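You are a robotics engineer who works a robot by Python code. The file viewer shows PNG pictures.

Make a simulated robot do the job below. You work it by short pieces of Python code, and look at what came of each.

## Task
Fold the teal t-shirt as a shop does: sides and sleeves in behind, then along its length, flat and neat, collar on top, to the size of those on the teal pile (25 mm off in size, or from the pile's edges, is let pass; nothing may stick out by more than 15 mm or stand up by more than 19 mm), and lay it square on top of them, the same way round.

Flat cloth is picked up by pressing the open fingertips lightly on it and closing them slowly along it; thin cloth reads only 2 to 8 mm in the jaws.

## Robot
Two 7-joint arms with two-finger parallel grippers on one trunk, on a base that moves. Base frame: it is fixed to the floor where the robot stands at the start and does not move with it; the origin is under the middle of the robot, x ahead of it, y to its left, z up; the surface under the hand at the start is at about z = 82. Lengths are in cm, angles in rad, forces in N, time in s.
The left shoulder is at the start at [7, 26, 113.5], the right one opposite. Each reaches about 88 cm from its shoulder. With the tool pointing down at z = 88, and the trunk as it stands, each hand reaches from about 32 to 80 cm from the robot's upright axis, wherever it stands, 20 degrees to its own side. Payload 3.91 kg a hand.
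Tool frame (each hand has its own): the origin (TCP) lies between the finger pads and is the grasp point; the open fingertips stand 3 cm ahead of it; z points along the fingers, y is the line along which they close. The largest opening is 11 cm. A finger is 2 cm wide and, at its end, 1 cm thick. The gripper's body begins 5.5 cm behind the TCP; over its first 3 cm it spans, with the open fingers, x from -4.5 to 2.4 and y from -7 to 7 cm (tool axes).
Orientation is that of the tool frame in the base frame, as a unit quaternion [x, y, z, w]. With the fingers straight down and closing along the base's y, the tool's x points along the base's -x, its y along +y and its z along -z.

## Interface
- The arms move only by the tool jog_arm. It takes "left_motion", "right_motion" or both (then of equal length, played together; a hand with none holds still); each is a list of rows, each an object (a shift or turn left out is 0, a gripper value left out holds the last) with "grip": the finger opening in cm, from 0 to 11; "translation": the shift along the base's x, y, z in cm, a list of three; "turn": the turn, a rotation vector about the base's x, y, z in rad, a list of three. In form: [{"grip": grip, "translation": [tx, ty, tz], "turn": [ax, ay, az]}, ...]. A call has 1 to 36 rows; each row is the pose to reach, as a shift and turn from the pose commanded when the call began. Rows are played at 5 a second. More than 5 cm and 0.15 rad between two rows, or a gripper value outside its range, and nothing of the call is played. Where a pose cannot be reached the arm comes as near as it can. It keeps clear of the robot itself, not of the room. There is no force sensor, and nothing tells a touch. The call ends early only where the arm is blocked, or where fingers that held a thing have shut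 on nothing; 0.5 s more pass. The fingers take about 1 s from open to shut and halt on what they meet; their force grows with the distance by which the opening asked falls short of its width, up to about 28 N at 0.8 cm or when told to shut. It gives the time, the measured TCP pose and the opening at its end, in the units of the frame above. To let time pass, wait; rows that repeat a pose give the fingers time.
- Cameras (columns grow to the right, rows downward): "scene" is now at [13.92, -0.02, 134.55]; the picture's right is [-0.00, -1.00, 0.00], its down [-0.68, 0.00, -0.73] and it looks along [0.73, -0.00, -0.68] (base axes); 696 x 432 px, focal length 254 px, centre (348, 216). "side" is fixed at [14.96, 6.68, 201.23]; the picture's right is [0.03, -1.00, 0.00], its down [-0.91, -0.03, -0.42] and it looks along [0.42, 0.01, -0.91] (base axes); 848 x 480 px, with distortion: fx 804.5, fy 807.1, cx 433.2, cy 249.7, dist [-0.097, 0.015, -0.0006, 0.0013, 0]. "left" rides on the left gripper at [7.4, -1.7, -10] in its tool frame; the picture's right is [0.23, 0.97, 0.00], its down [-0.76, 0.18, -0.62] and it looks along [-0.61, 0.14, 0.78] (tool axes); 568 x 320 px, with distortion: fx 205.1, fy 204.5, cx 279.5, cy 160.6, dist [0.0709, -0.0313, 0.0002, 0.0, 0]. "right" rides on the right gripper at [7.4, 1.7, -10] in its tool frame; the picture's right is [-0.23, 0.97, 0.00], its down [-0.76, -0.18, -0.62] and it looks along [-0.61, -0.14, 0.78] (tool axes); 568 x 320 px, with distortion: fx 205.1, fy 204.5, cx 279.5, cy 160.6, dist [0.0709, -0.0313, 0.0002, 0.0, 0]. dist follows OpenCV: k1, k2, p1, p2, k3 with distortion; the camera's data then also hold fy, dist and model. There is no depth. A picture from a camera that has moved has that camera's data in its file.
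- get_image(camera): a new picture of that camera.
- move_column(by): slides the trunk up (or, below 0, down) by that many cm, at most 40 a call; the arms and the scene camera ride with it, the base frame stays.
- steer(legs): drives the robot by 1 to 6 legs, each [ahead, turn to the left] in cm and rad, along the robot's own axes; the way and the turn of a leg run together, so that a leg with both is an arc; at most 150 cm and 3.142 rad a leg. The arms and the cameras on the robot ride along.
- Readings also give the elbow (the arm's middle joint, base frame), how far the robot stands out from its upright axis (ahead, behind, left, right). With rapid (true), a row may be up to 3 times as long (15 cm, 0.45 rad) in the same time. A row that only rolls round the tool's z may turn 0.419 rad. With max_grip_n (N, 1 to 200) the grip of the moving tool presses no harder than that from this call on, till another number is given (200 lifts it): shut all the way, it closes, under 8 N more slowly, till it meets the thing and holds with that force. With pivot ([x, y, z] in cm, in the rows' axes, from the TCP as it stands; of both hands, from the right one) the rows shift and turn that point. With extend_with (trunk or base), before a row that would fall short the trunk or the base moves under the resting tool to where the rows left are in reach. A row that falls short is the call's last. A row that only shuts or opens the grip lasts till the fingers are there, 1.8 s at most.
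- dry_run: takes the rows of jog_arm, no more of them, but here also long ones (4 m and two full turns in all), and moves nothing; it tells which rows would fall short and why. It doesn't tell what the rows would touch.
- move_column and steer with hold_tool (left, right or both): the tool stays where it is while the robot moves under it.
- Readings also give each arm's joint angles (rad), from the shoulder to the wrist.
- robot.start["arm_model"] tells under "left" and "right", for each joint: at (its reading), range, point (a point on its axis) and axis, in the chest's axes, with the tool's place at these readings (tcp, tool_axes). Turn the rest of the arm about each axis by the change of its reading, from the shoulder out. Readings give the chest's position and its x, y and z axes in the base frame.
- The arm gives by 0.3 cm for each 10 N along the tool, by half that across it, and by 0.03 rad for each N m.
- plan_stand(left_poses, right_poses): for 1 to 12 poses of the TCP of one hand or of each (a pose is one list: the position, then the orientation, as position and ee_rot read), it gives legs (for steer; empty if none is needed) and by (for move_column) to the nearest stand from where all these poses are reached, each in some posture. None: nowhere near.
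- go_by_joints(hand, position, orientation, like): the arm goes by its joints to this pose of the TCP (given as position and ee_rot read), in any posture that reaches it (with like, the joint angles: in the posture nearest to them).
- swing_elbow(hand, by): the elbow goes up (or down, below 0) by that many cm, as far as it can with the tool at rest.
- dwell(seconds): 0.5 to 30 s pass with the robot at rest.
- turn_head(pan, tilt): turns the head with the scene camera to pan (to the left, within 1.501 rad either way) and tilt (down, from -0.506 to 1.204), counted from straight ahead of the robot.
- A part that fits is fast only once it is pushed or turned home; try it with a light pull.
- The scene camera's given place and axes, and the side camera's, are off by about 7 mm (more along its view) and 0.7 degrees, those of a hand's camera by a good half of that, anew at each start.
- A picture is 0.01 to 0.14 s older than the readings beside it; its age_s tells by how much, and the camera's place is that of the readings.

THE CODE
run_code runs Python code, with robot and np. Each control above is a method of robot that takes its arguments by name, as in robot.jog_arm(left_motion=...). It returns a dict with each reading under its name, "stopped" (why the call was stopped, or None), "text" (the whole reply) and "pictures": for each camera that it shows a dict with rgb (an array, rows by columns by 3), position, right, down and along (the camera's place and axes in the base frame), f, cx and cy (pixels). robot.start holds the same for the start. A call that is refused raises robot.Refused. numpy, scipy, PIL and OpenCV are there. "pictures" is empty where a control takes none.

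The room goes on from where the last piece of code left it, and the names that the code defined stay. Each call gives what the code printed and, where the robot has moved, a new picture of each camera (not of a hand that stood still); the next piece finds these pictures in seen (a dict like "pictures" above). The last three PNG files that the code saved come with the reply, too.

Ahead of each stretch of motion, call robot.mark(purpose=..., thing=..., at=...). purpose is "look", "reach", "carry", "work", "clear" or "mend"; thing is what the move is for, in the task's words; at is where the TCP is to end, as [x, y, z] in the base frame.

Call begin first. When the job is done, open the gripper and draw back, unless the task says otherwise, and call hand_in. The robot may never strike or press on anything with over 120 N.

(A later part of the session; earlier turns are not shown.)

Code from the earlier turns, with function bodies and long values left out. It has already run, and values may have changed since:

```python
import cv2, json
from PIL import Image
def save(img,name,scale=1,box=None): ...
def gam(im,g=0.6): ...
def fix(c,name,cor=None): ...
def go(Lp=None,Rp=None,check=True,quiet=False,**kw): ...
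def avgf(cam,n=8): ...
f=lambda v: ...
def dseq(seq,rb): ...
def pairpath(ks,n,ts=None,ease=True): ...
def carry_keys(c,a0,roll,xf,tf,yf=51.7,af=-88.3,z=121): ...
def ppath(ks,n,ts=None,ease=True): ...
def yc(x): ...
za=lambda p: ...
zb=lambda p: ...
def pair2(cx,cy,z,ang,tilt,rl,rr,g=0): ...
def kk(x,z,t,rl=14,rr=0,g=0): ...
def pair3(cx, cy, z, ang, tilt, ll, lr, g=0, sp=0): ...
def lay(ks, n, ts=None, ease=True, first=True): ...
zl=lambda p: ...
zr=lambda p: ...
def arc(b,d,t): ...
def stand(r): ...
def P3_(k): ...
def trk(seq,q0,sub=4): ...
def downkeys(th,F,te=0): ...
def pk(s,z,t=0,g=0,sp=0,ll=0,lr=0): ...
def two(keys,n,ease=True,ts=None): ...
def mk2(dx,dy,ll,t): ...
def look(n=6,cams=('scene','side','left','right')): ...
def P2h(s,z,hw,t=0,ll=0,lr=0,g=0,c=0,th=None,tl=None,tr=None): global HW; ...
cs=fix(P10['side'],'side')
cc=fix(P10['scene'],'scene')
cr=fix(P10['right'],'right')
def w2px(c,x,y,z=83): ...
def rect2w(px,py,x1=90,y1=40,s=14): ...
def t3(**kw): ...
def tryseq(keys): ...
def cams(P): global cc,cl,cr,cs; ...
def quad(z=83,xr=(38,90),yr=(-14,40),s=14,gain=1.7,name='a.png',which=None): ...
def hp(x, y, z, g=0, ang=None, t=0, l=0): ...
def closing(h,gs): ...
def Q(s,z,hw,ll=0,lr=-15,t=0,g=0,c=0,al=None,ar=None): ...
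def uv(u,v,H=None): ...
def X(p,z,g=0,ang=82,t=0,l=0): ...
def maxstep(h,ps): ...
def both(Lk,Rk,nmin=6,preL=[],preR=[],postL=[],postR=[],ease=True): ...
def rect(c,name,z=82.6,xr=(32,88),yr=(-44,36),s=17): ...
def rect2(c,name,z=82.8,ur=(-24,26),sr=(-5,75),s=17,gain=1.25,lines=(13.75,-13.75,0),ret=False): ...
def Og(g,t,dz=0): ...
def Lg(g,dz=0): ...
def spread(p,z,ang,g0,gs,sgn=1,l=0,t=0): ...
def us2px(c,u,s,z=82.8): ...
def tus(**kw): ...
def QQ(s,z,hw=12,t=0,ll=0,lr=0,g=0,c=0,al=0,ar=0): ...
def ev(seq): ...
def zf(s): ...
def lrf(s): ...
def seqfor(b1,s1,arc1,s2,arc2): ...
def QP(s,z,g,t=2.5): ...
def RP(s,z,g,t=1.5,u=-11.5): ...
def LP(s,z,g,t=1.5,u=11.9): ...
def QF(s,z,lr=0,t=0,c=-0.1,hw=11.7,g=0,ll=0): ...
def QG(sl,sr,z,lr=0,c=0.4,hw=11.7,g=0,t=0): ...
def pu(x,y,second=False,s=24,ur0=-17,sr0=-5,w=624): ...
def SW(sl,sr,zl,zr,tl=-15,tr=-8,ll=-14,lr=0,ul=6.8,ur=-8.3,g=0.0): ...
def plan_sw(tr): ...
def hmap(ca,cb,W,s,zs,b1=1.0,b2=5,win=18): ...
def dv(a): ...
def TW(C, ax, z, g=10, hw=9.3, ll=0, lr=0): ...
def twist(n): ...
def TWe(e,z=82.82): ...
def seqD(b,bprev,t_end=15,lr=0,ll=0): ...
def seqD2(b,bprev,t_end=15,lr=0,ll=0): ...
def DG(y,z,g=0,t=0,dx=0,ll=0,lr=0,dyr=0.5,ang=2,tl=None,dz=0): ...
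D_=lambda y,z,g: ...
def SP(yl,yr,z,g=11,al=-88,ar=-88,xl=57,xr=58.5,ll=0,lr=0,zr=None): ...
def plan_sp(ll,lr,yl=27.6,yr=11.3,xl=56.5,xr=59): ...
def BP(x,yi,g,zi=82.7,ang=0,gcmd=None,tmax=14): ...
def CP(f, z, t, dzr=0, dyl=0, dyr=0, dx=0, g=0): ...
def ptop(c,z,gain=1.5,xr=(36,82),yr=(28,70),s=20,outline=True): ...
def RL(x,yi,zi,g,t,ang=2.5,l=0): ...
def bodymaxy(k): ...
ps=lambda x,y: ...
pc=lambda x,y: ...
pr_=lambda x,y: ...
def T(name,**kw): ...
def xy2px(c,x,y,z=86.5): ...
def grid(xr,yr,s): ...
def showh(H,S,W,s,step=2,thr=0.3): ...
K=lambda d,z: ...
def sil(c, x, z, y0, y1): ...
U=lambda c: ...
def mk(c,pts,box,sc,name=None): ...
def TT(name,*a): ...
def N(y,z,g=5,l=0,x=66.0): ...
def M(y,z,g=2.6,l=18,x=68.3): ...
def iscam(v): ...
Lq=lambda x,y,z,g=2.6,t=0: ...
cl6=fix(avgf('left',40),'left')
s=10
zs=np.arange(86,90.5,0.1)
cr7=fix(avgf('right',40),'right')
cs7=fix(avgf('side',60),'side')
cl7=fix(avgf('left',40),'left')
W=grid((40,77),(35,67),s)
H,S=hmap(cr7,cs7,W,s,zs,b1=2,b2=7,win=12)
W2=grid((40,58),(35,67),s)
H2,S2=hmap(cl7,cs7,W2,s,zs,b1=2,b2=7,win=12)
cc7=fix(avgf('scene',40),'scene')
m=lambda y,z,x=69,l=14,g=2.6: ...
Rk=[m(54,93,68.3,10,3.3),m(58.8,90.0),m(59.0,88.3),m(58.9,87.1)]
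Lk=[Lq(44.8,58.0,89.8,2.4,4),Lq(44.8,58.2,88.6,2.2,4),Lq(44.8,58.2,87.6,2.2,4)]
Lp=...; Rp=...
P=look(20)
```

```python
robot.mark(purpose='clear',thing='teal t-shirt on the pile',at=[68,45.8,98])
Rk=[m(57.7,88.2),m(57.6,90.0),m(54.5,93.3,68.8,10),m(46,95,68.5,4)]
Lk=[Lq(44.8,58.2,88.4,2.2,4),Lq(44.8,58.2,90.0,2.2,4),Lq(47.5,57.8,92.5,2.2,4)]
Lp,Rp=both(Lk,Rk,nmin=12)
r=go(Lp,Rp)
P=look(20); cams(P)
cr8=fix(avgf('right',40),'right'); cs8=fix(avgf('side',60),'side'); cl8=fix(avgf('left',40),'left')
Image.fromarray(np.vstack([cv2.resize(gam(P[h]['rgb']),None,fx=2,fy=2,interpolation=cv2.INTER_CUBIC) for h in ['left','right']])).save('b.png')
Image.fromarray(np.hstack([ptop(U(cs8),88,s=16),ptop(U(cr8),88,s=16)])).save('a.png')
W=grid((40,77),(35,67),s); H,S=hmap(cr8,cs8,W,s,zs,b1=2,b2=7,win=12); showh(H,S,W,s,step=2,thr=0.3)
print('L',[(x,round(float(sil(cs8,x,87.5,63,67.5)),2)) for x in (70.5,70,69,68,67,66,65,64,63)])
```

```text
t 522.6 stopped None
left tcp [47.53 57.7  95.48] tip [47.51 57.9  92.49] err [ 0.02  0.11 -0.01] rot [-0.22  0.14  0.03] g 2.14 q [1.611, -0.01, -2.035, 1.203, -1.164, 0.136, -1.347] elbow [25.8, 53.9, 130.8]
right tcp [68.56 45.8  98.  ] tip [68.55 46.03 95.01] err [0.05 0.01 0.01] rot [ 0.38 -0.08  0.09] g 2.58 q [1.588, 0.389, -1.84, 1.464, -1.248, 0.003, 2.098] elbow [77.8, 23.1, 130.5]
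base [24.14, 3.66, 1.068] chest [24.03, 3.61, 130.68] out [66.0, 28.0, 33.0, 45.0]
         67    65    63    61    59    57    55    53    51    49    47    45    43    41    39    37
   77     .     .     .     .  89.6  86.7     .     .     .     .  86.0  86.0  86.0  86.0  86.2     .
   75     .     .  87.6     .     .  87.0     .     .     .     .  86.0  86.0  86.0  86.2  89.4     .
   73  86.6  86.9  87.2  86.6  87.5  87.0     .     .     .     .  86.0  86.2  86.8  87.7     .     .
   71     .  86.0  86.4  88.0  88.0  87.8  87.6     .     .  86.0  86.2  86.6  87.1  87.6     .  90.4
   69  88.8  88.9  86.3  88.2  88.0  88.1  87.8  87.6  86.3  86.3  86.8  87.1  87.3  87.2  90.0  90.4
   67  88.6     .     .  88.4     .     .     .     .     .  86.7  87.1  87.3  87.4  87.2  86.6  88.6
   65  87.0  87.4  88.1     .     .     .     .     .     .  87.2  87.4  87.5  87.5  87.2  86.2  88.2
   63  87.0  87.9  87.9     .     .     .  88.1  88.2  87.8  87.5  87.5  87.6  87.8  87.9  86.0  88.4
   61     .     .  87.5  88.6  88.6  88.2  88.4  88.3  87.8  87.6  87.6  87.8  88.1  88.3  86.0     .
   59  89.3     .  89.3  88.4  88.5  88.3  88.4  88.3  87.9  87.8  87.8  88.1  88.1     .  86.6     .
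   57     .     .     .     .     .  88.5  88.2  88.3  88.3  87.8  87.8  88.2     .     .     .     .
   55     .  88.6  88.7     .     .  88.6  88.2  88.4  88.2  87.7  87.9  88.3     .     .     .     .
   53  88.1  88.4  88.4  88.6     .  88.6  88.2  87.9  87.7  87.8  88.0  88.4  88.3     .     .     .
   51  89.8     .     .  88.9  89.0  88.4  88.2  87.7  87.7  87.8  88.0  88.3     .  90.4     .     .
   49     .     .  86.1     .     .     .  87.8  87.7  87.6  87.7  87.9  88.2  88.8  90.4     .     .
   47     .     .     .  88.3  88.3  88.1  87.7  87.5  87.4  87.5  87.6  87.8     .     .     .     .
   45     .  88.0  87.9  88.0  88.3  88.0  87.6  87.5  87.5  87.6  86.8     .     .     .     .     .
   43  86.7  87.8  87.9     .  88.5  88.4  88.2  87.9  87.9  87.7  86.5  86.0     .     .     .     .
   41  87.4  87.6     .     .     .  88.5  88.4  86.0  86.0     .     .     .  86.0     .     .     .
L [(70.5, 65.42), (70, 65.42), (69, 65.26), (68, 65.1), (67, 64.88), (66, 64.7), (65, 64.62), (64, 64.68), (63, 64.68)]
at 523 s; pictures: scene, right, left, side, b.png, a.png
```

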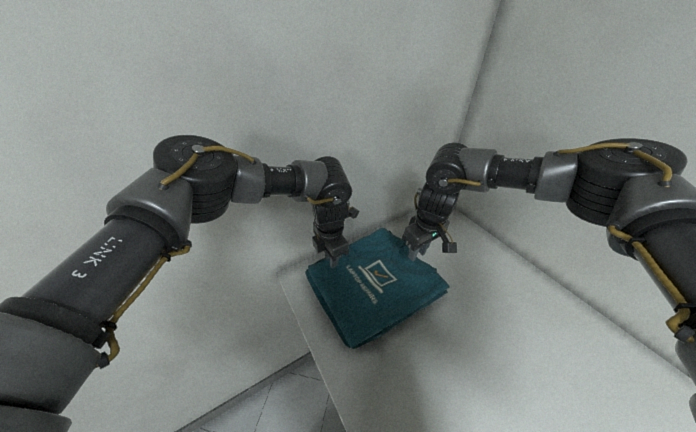

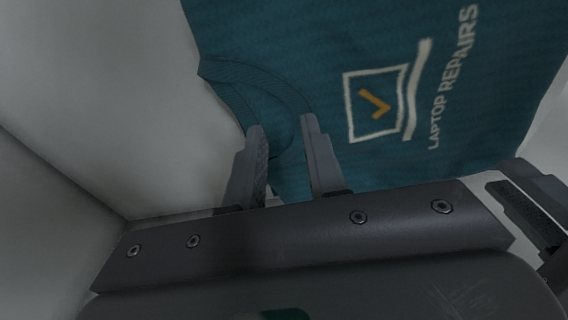

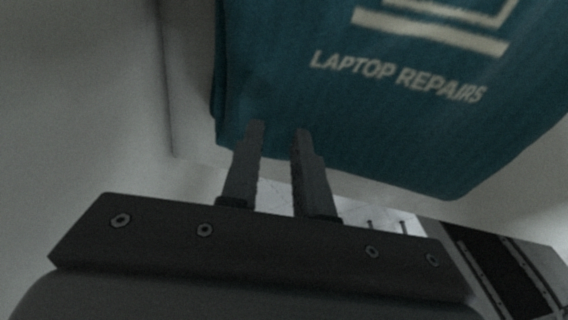

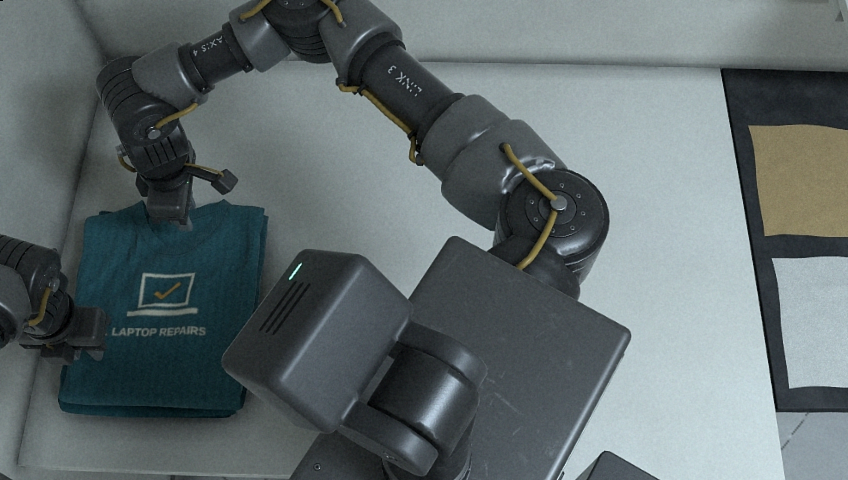

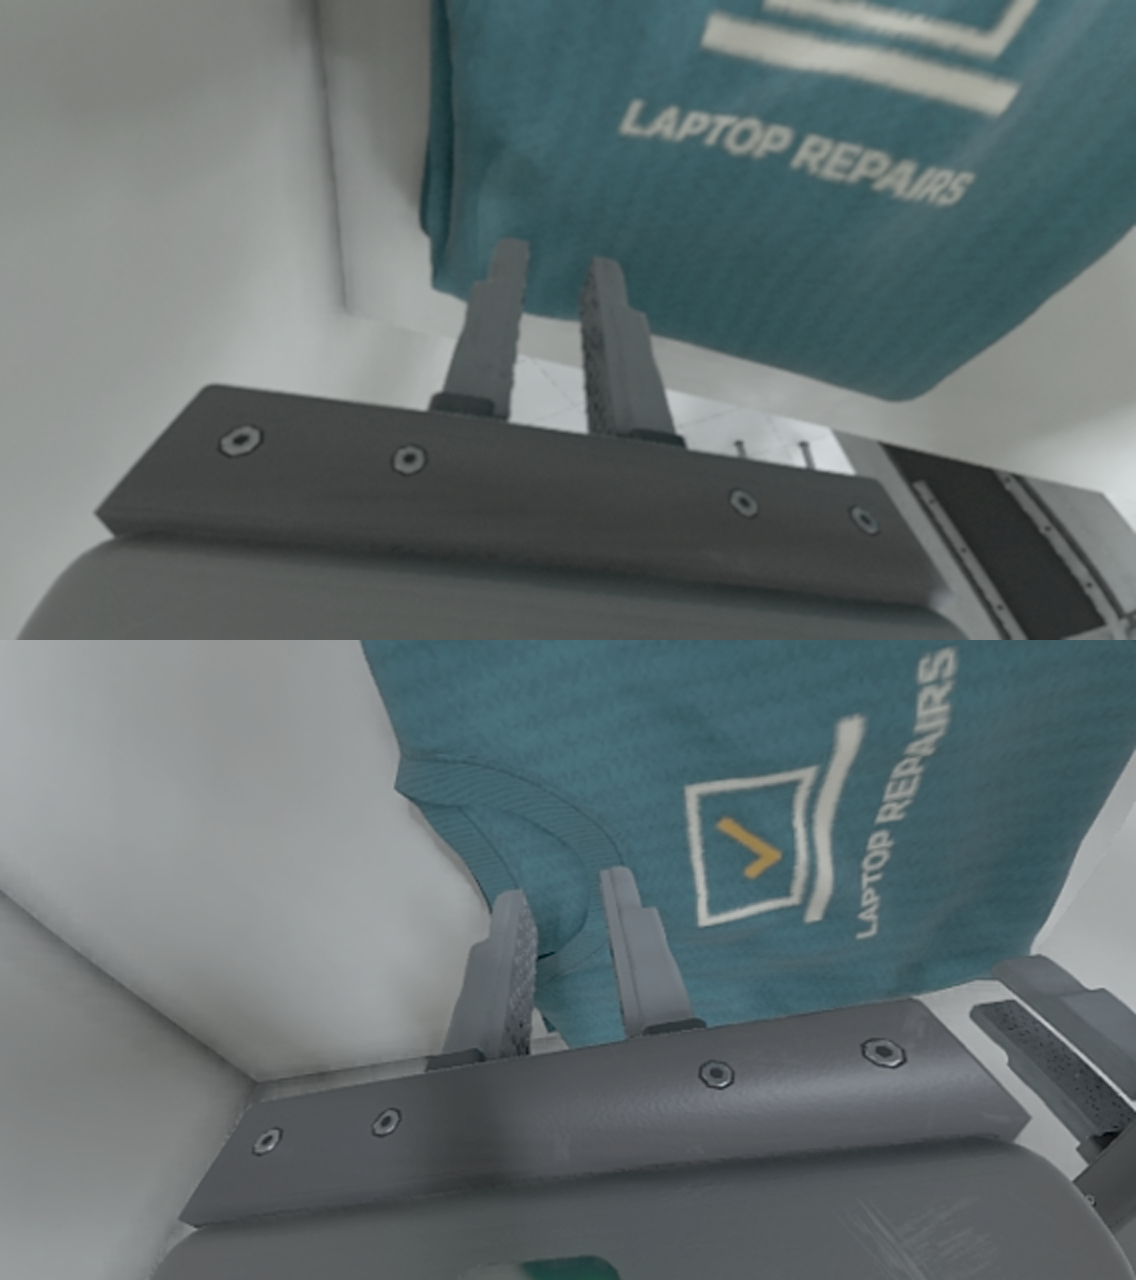

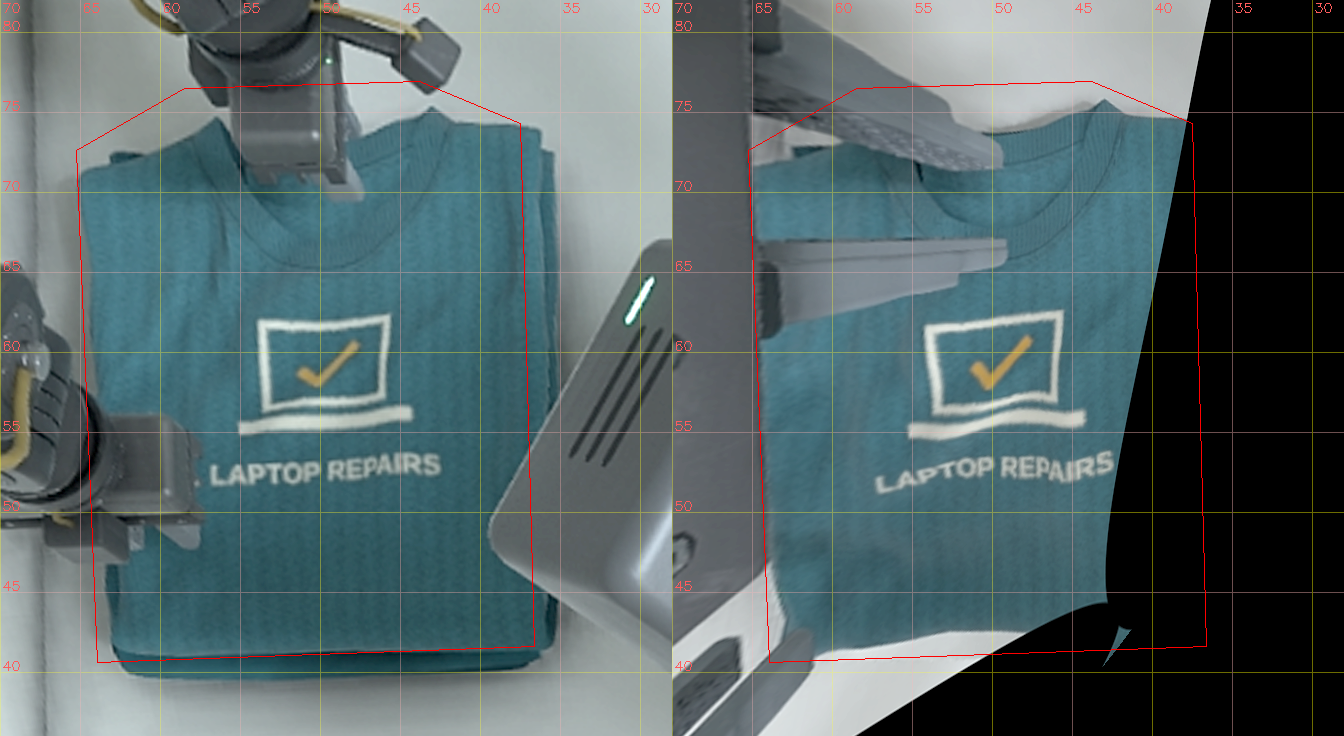

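```python
robot.mark(purpose='work',thing='teal t-shirt: last pat beside the lettering',at=[52.8,58.2,89.9])
Lk=[Lq(51.8,58.3,91.3,2.2,5),Lq(52.8,58.5,89.2,2.2,5),Lq(52.8,58.5,87.1,2.2,5)]
Rk=[m(41,98,68,6,4),m(37.5,100,66,8,5)]
Lp,Rp=both(Lk,Rk,nmin=10,postL=[Lq(52.8,58.5,87.0,2.2,5)],postR=[Rk[-1]])
r=go(Lp,Rp)
robot.mark(purpose='clear',thing='teal t-shirt on the pile',at=[34,57,106])
Lk=[Lq(52.8,58.5,89.5,2.2,5),Lq(50,58.3,94.5,3,5),Lq(40,57.5,101,5,4),Lq(34,57,103,6,3)]
Lp,_=both(Lk,None,nmin=12)
print(max(bodymaxy(k) for k in Lp))
r=go(Lp,None)
P=look(20); cams(P)
cr9=fix(avgf('right',60),'right'); cs9=fix(avgf('side',80),'side'); cc9=fix(avgf('scene',40),'scene')
Image.fromarray(np.hstack([ptop(U(cs9),87.8,s=16),ptop(U(cr9),87.8,s=16)])).save('a.png')
save(gam(U(cr9)['rgb']),'b.png',2.2)
save(gam(U(cc9)['rgb']),'c.png',6,(290,205,470,360))
W=grid((40,77),(35,67),s); H,S=hmap(cr9,cs9,W,s,zs,b1=2,b2=7,win=12); showh(H,S,W,s,step=2,thr=0.3)
```

```text
t 525.2 stopped None
left tcp [52.8  58.38 90.07] tip [52.79 58.64 87.08] err [-0.01  0.14  0.08] rot [-0.07 -0.    0.14] g 2.14 q [1.473, -0.244, -2.182, 0.728, -1.093, 0.271, -1.499] elbow [32.2, 48.0, 125.4]
right tcp [ 66.01  37.09 102.99] tip [ 66.01  37.52 100.02] err [-0.01  0.01  0.02] rot [ 0.2  -0.25 -0.08] g 4.9 q [1.707, 0.581, -1.831, 1.998, -1.265, -0.082, 2.423] elbow [82.2, 17.1, 134.4]
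base [24.14, 3.66, 1.068] chest [24.0, 3.6, 130.67] out [69.0, 28.0, 33.0, 52.0]
64.83129360678375
t 528.2 stopped None
left tcp [ 33.95  57.01 105.94] tip [ 33.95  57.16 102.94] err [-0.06  0.17 -0.06] rot [-0.13 -0.18 -0.1 ] g 5.85 q [1.861, 0.382, -1.97, 1.847, -1.239, 0.133, -1.154] elbow [11.6, 58.5, 139.8]
right tcp [ 66.02  37.11 102.96] tip [66.01 37.53 99.99] err [ 0.    0.03 -0.01] rot [ 0.11 -0.17  0.  ] g 4.9 q [1.707, 0.583, -1.831, 1.998, -1.265, -0.082, 2.423] elbow [82.2, 17.1, 134.4]
base [24.14, 3.66, 1.068] chest [23.99, 3.64, 130.63] out [59.0, 28.0, 45.0, 52.0]
         67    65    63    61    59    57    55    53    51    49    47    45    43    41    39    37
   77  88.7  86.0  86.0  86.0  87.4  89.3  89.5  89.1  89.7     .     .     .     .     .  86.0  86.0
   75  88.6  88.6  86.0  86.6  87.6  89.4  86.0  86.5     .     .     .     .     .     .  86.0  86.0
   73  88.4  88.4  86.4  86.4  87.6  87.2  87.1  86.9  88.3  90.1     .     .     .     .  86.6  86.0
   71  87.9  88.2  88.3  87.9  87.6  87.4  87.4  86.9  86.3  86.3  86.5  87.1     .     .  86.6  86.2
   69  86.0  88.3  88.4  88.0  89.5  87.8  87.6  87.4  86.4  86.3  86.6  87.2  87.4     .  86.6  86.7
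   67  87.5  87.7  88.4  88.1  89.5  89.6  87.6  87.2  86.6  86.6  87.0  87.3  87.3  87.1  86.9  86.3
   65  87.6  87.7  88.5  88.4  88.3  89.8  88.0  87.4  87.3  87.1  87.3  87.4  87.3  87.2  87.2  86.9
   63  87.6  87.7  88.7     .  88.3  88.1  87.8  87.9  87.5  87.2  87.3  87.3  87.4  87.4  87.4  87.2
   61  87.6  90.4  90.4     .     .     .     .  87.9  87.5     .     .  87.0  87.4  87.4  87.5  87.2
   59     .     .     .     .     .     .     .     .     .     .  87.8  87.9  87.5  87.4  87.4  87.1
   57  88.3     .  86.7     .     .     .     .     .  88.0  87.7  87.7  88.0  87.6  87.3  87.4  88.5
   55  88.4     .  90.0  90.0     .     .  87.8  88.0  87.9  87.6  87.7  88.2  87.7  87.4  87.5     .
   53  88.5     .  90.0  90.0  90.2  87.8  87.7  87.6  87.6  87.7  87.8  88.2  87.8  87.5     .     .
   51  90.4     .     .  86.2  88.4  87.9  87.6  87.5  87.5  87.7  87.8  88.1  87.8  87.6     .     .
   49  87.7  87.9  88.2     .  88.8  88.0  87.7  87.5  87.4  87.5  87.6  87.7  87.7  87.7     .     .
   47  87.7  87.9  88.1  88.2  88.7  87.8  87.5  87.3  87.2  87.3  87.5  87.6  87.7  87.7     .     .
   45  87.4  87.8  87.8     .  90.4  87.7  87.4  87.2  87.2  87.4  87.5  87.7  87.9  87.9     .     .
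   43  87.8  87.6     .     .  88.5  88.3  88.3  88.0  87.9  88.0  88.0  88.2  88.3  88.4  88.5     .
   41  87.9  86.0  86.0  86.4  86.3  89.4  86.0  86.0  86.0  86.0  86.0  86.0  88.7  88.7  86.0     .
at 528 s; pictures: scene, right, left, side, a.png, b.png, c.png
```

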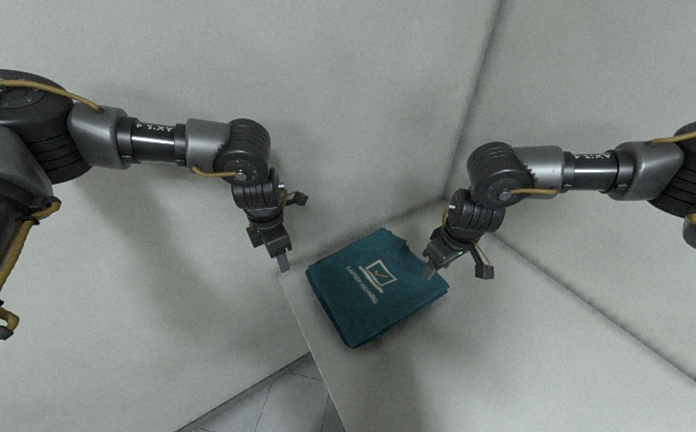

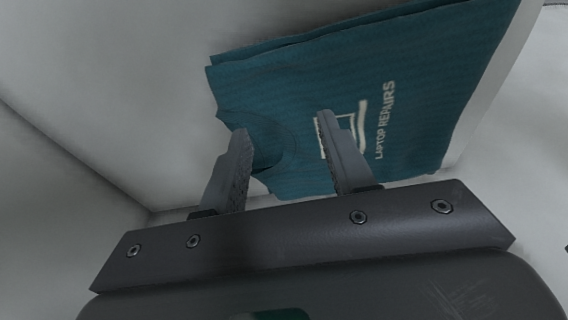

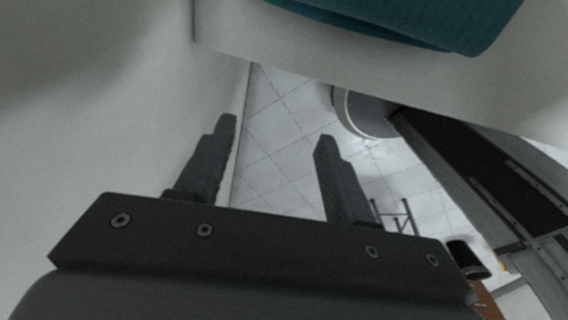

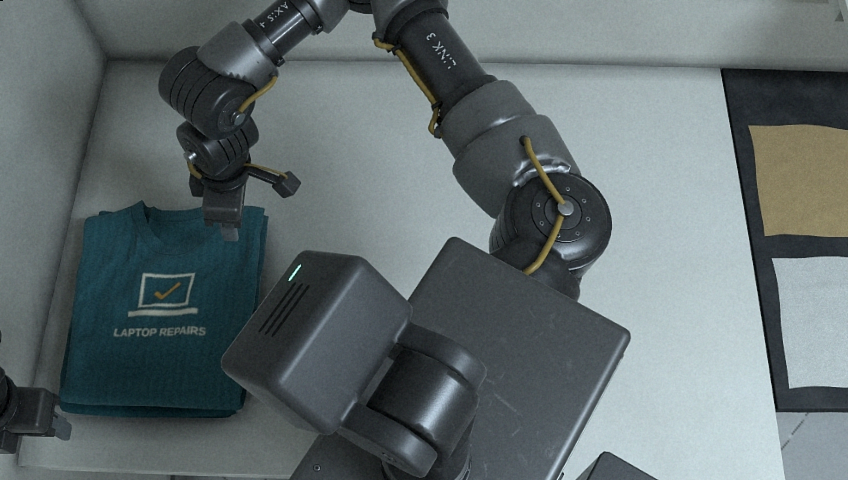

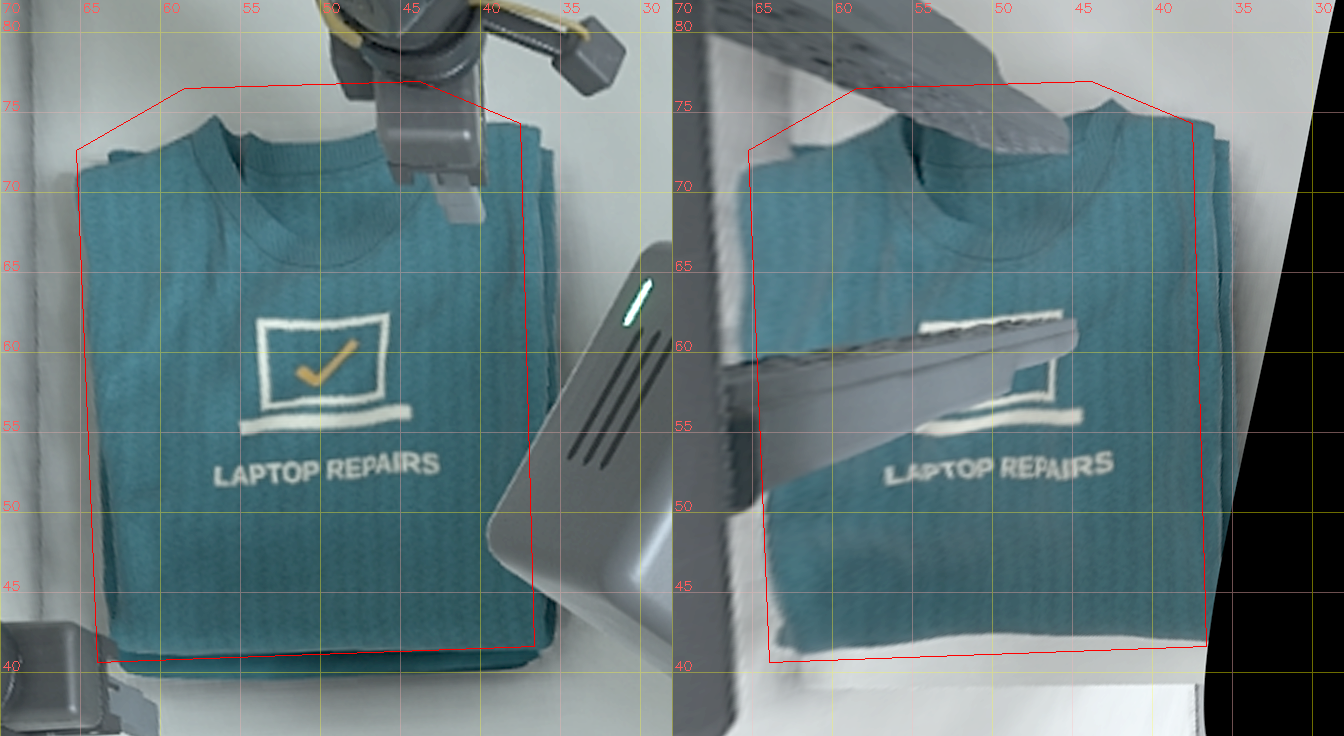

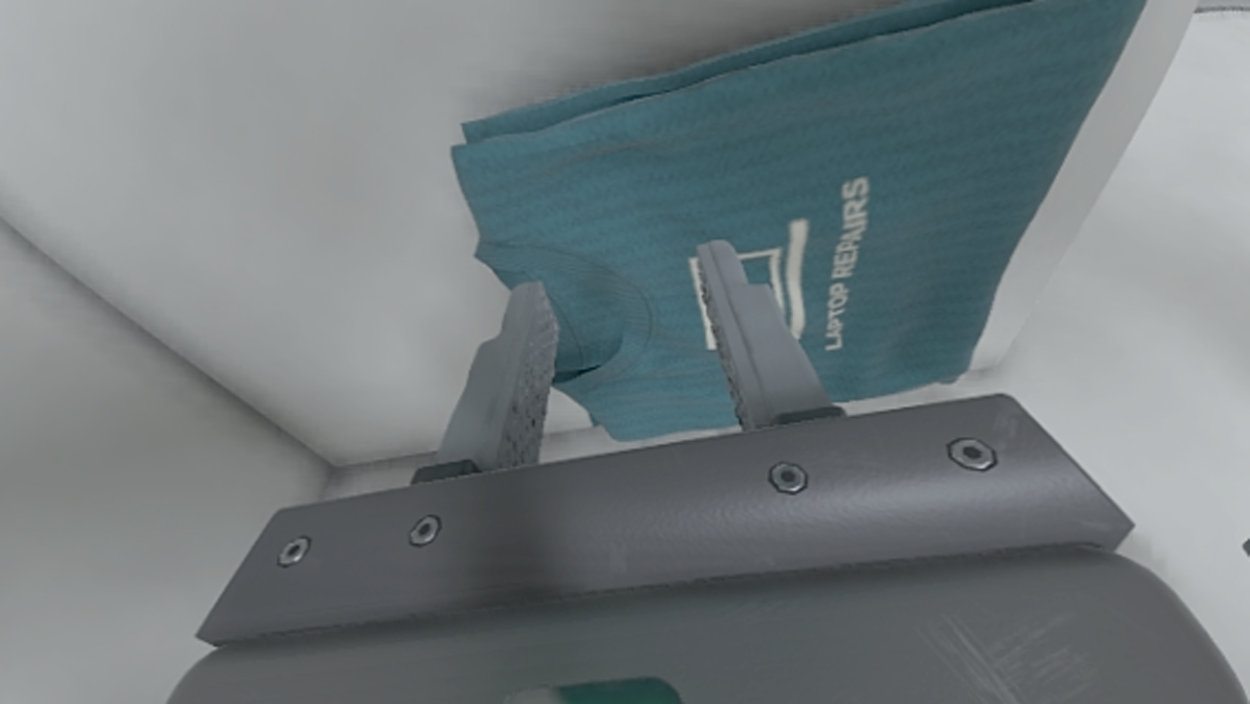

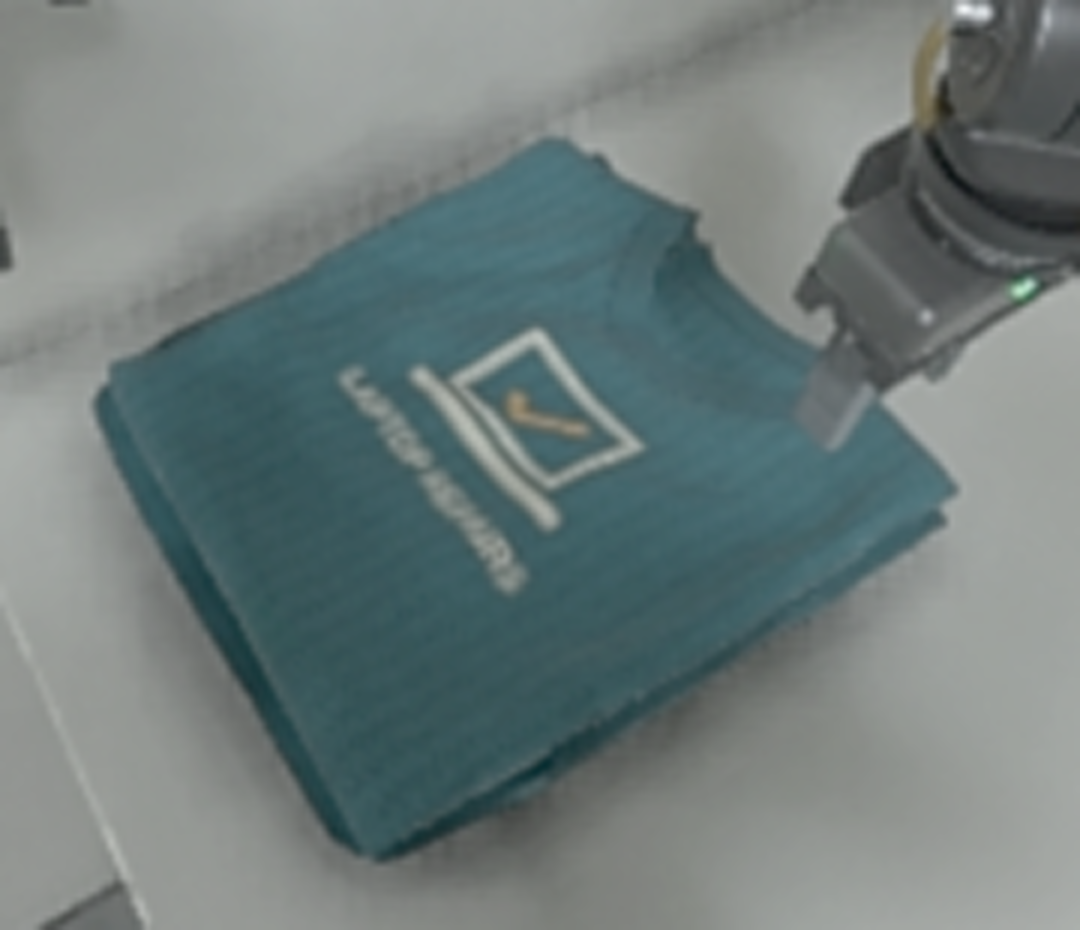

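```python
cl9=fix(avgf('left',40),'left'); print(np.round(cl9['position'],1))
Image.fromarray(np.hstack([ptop(U(cl9),86.5,s=20,xr=(34,50),yr=(32,68),gain=2.2),ptop(U(cs9),86.5,s=20,xr=(34,50),yr=(32,68),gain=2.2)])).save('a.png')
TT('collar tip R',(cr9,(473/2.2-.5,255/2.2-.5)),(cs8,(222.5,199.5)))
TT('shoulder R',(cr9,(451/2.2-.5,147/2.2-.5)),(cs9,(263.5,207.5)))
TT('hem R',(cr9,(462/2.2-.5,124/2.2-.5)),(cs9,(267.8,215.8)))
print('L',[(x,round(float(sil(cs9,x,87.9,62,67.5)),1)) for x in (70.5,69,66,63,60,57,54,50,46)])
print('R',[(x,round(float(sil(cs9,x,85.6,38,33)),1)) for x in (72,70,68,66,64,62,44,43)])
Image.fromarray(mk(cs9,[],(45,185,290,425),4.5)).save('b.png')
```

```text
[ 41.2  58.4 115.9]
collar tip R [77.25 44.36 84.43] [[0.8, -0.6], [-0.2, -0.9]]
shoulder R [74.81 36.69 86.32] [[-0.1, 0.6], [0.3, 0.2]]
hem R [74.4  36.32 84.26] [[0.0, 0.4], [0.3, 0.1]]
L [(70.5, 65.3), (69, 65.1), (66, 64.5), (63, 64.5), (60, 64.3), (57, 64.1), (54, 63.8), (50, 63.7), (46, 63.5)]
R [(72, 36.0), (70, 35.8), (68, 35.9), (66, 35.8), (64, 36.0), (62, 36.0), (44, 35.8), (43, 35.9)]
at 528 s; pictures: a.png, b.png
```

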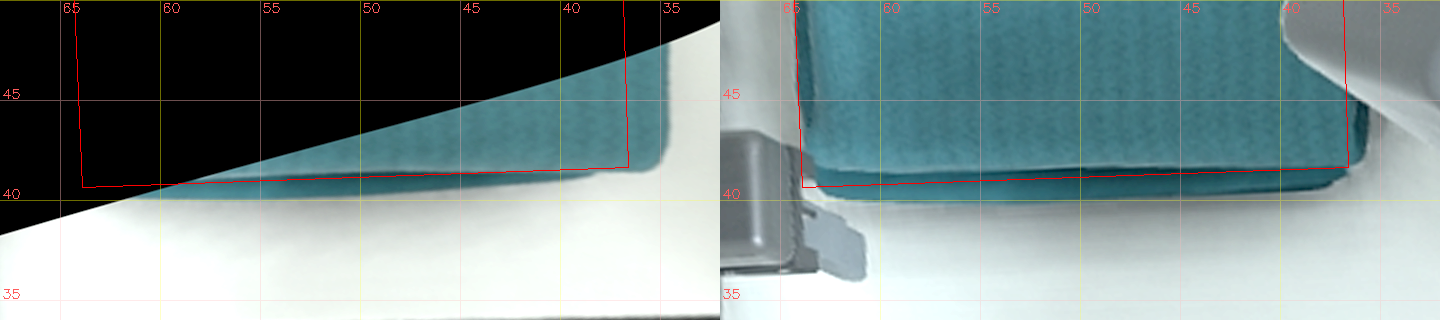

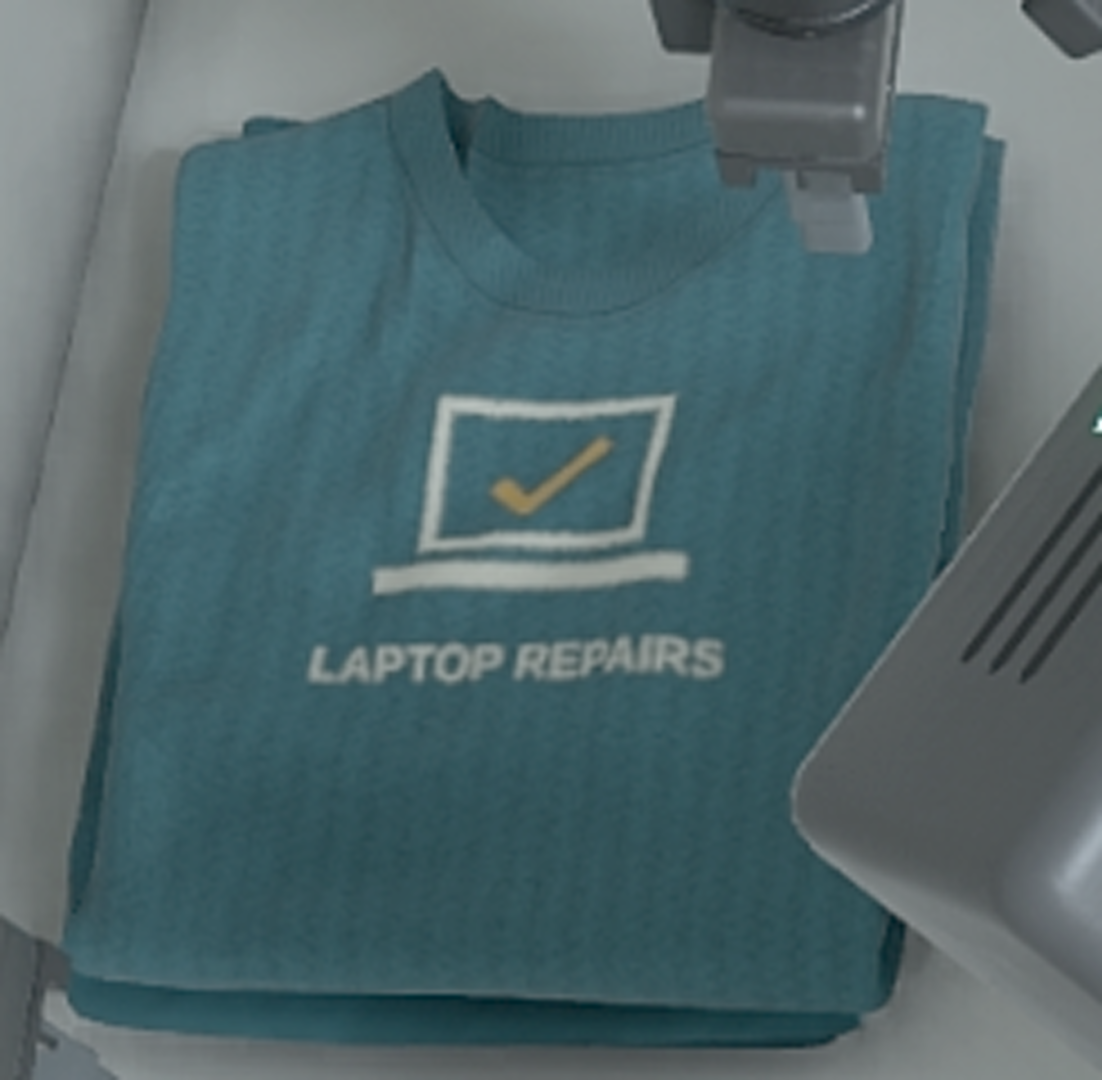

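```python
robot.mark(purpose='clear',thing='teal t-shirt on the pile',at=[62,20,108])
_,Rp=both(None,[hp(62,20,105,8,ang=-87.5,l=-8)],nmin=8)
r=go(None,Rp)
P=look(20); cams(P)
Image.fromarray(np.hstack([ptop(cs,87.5,s=16),ptop(cc,87.5,s=16)])).save('a.png')
save(gam(P['right']['rgb']),'b.png',2.2)
print(np.abs(cs['rgb'][230:420,60:220].astype(float)-cs9['rgb'][230:420,60:220]).mean())
```

```text
t 530.2 stopped None
left tcp [ 33.87  57.   105.94] tip [ 33.87  57.15 102.94] err [-0.14  0.16 -0.06] rot [-0.13 -0.18 -0.1 ] g 5.85 q [1.857, 0.38, -1.972, 1.845, -1.237, 0.131, -1.155] elbow [11.6, 58.5, 139.8]
right tcp [ 62.    20.42 107.96] tip [ 62.02  20.01 104.99] err [ 0.02  0.   -0.01] rot [ 0.14 -0.05  0.18] g 7.85 q [2.149, 0.52, -2.258, 2.51, -1.004, 0.152, 2.834] elbow [79.1, 14.8, 147.7]
base [24.14, 3.66, 1.068] chest [23.88, 3.62, 130.76] out [59.0, 28.0, 45.0, 50.0]
0.950107458148217
at 530 s; pictures: scene, right, side, a.png, b.png
```

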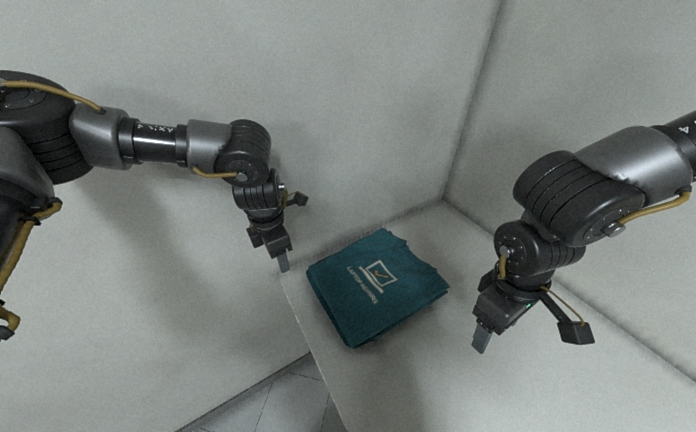

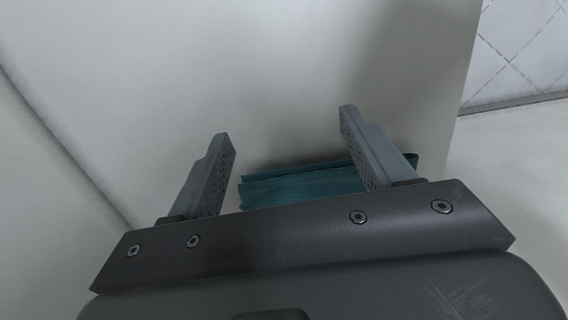

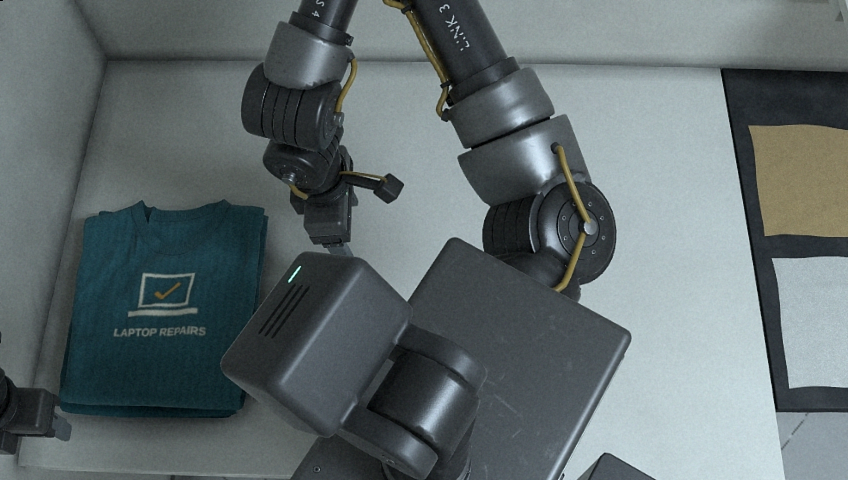

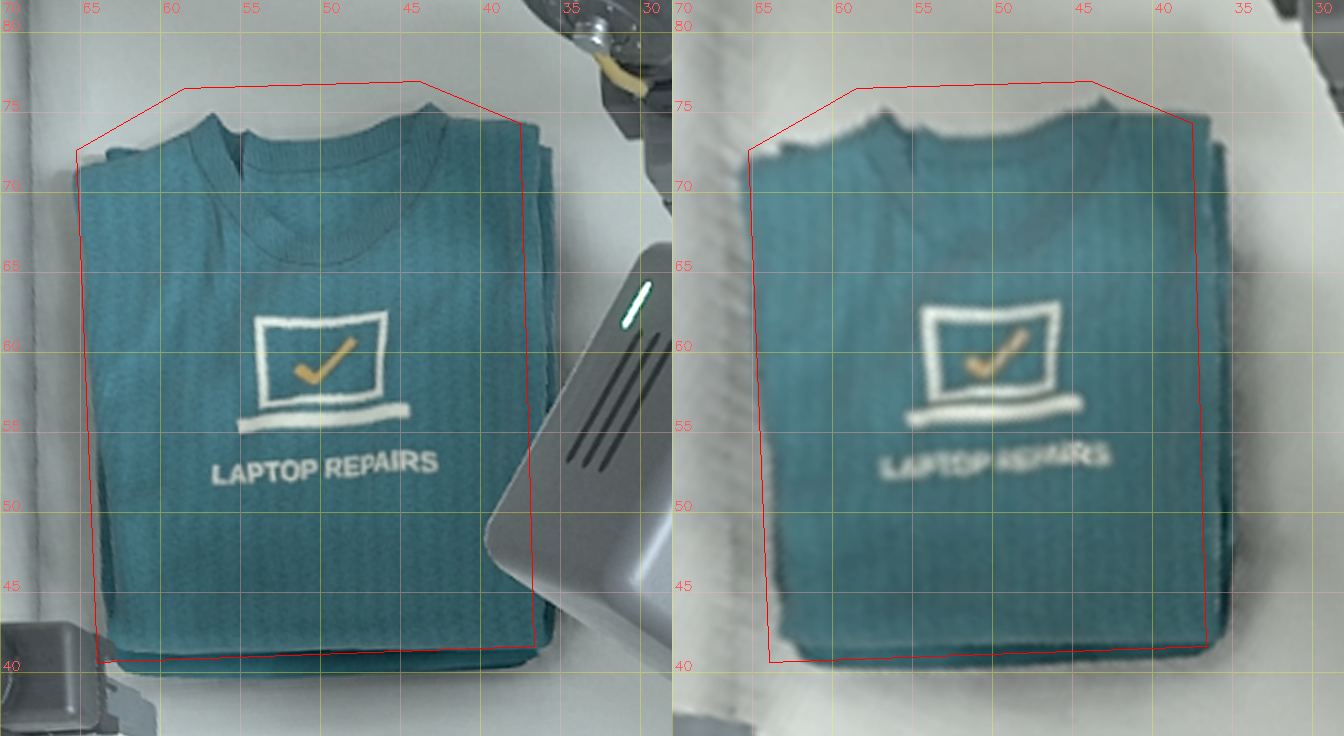

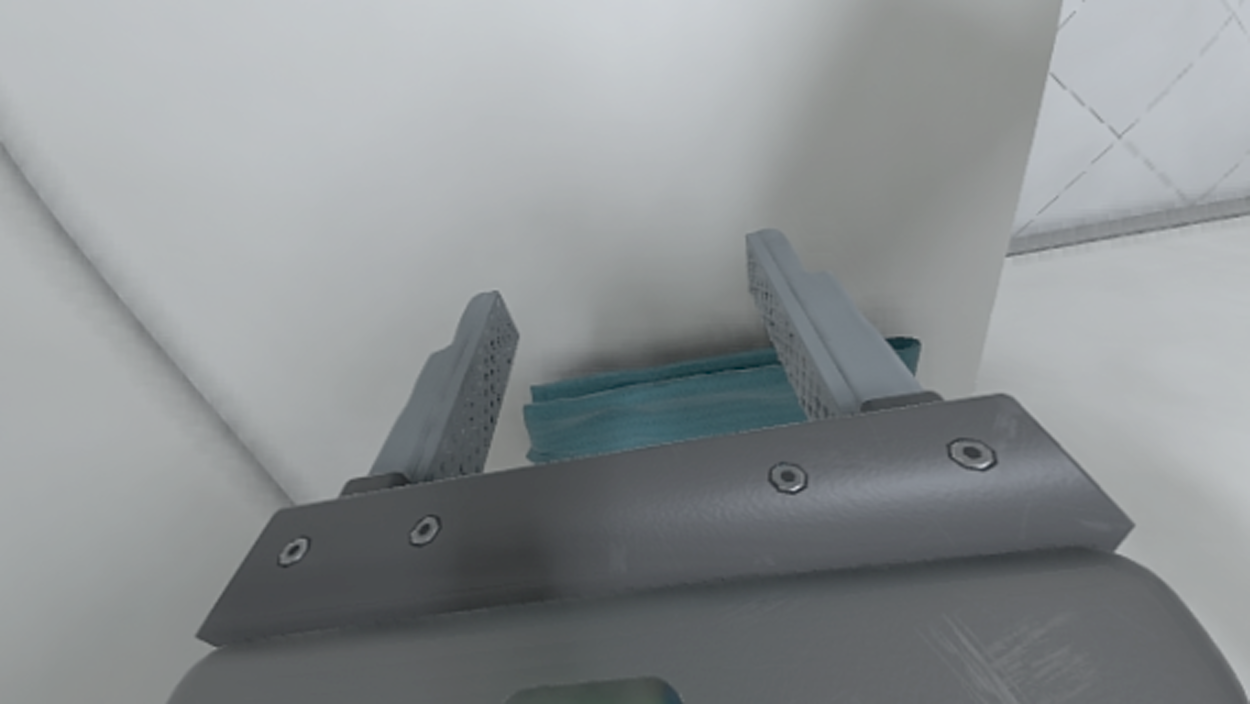

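Request:
hand_in()

```text
Handed in.
```

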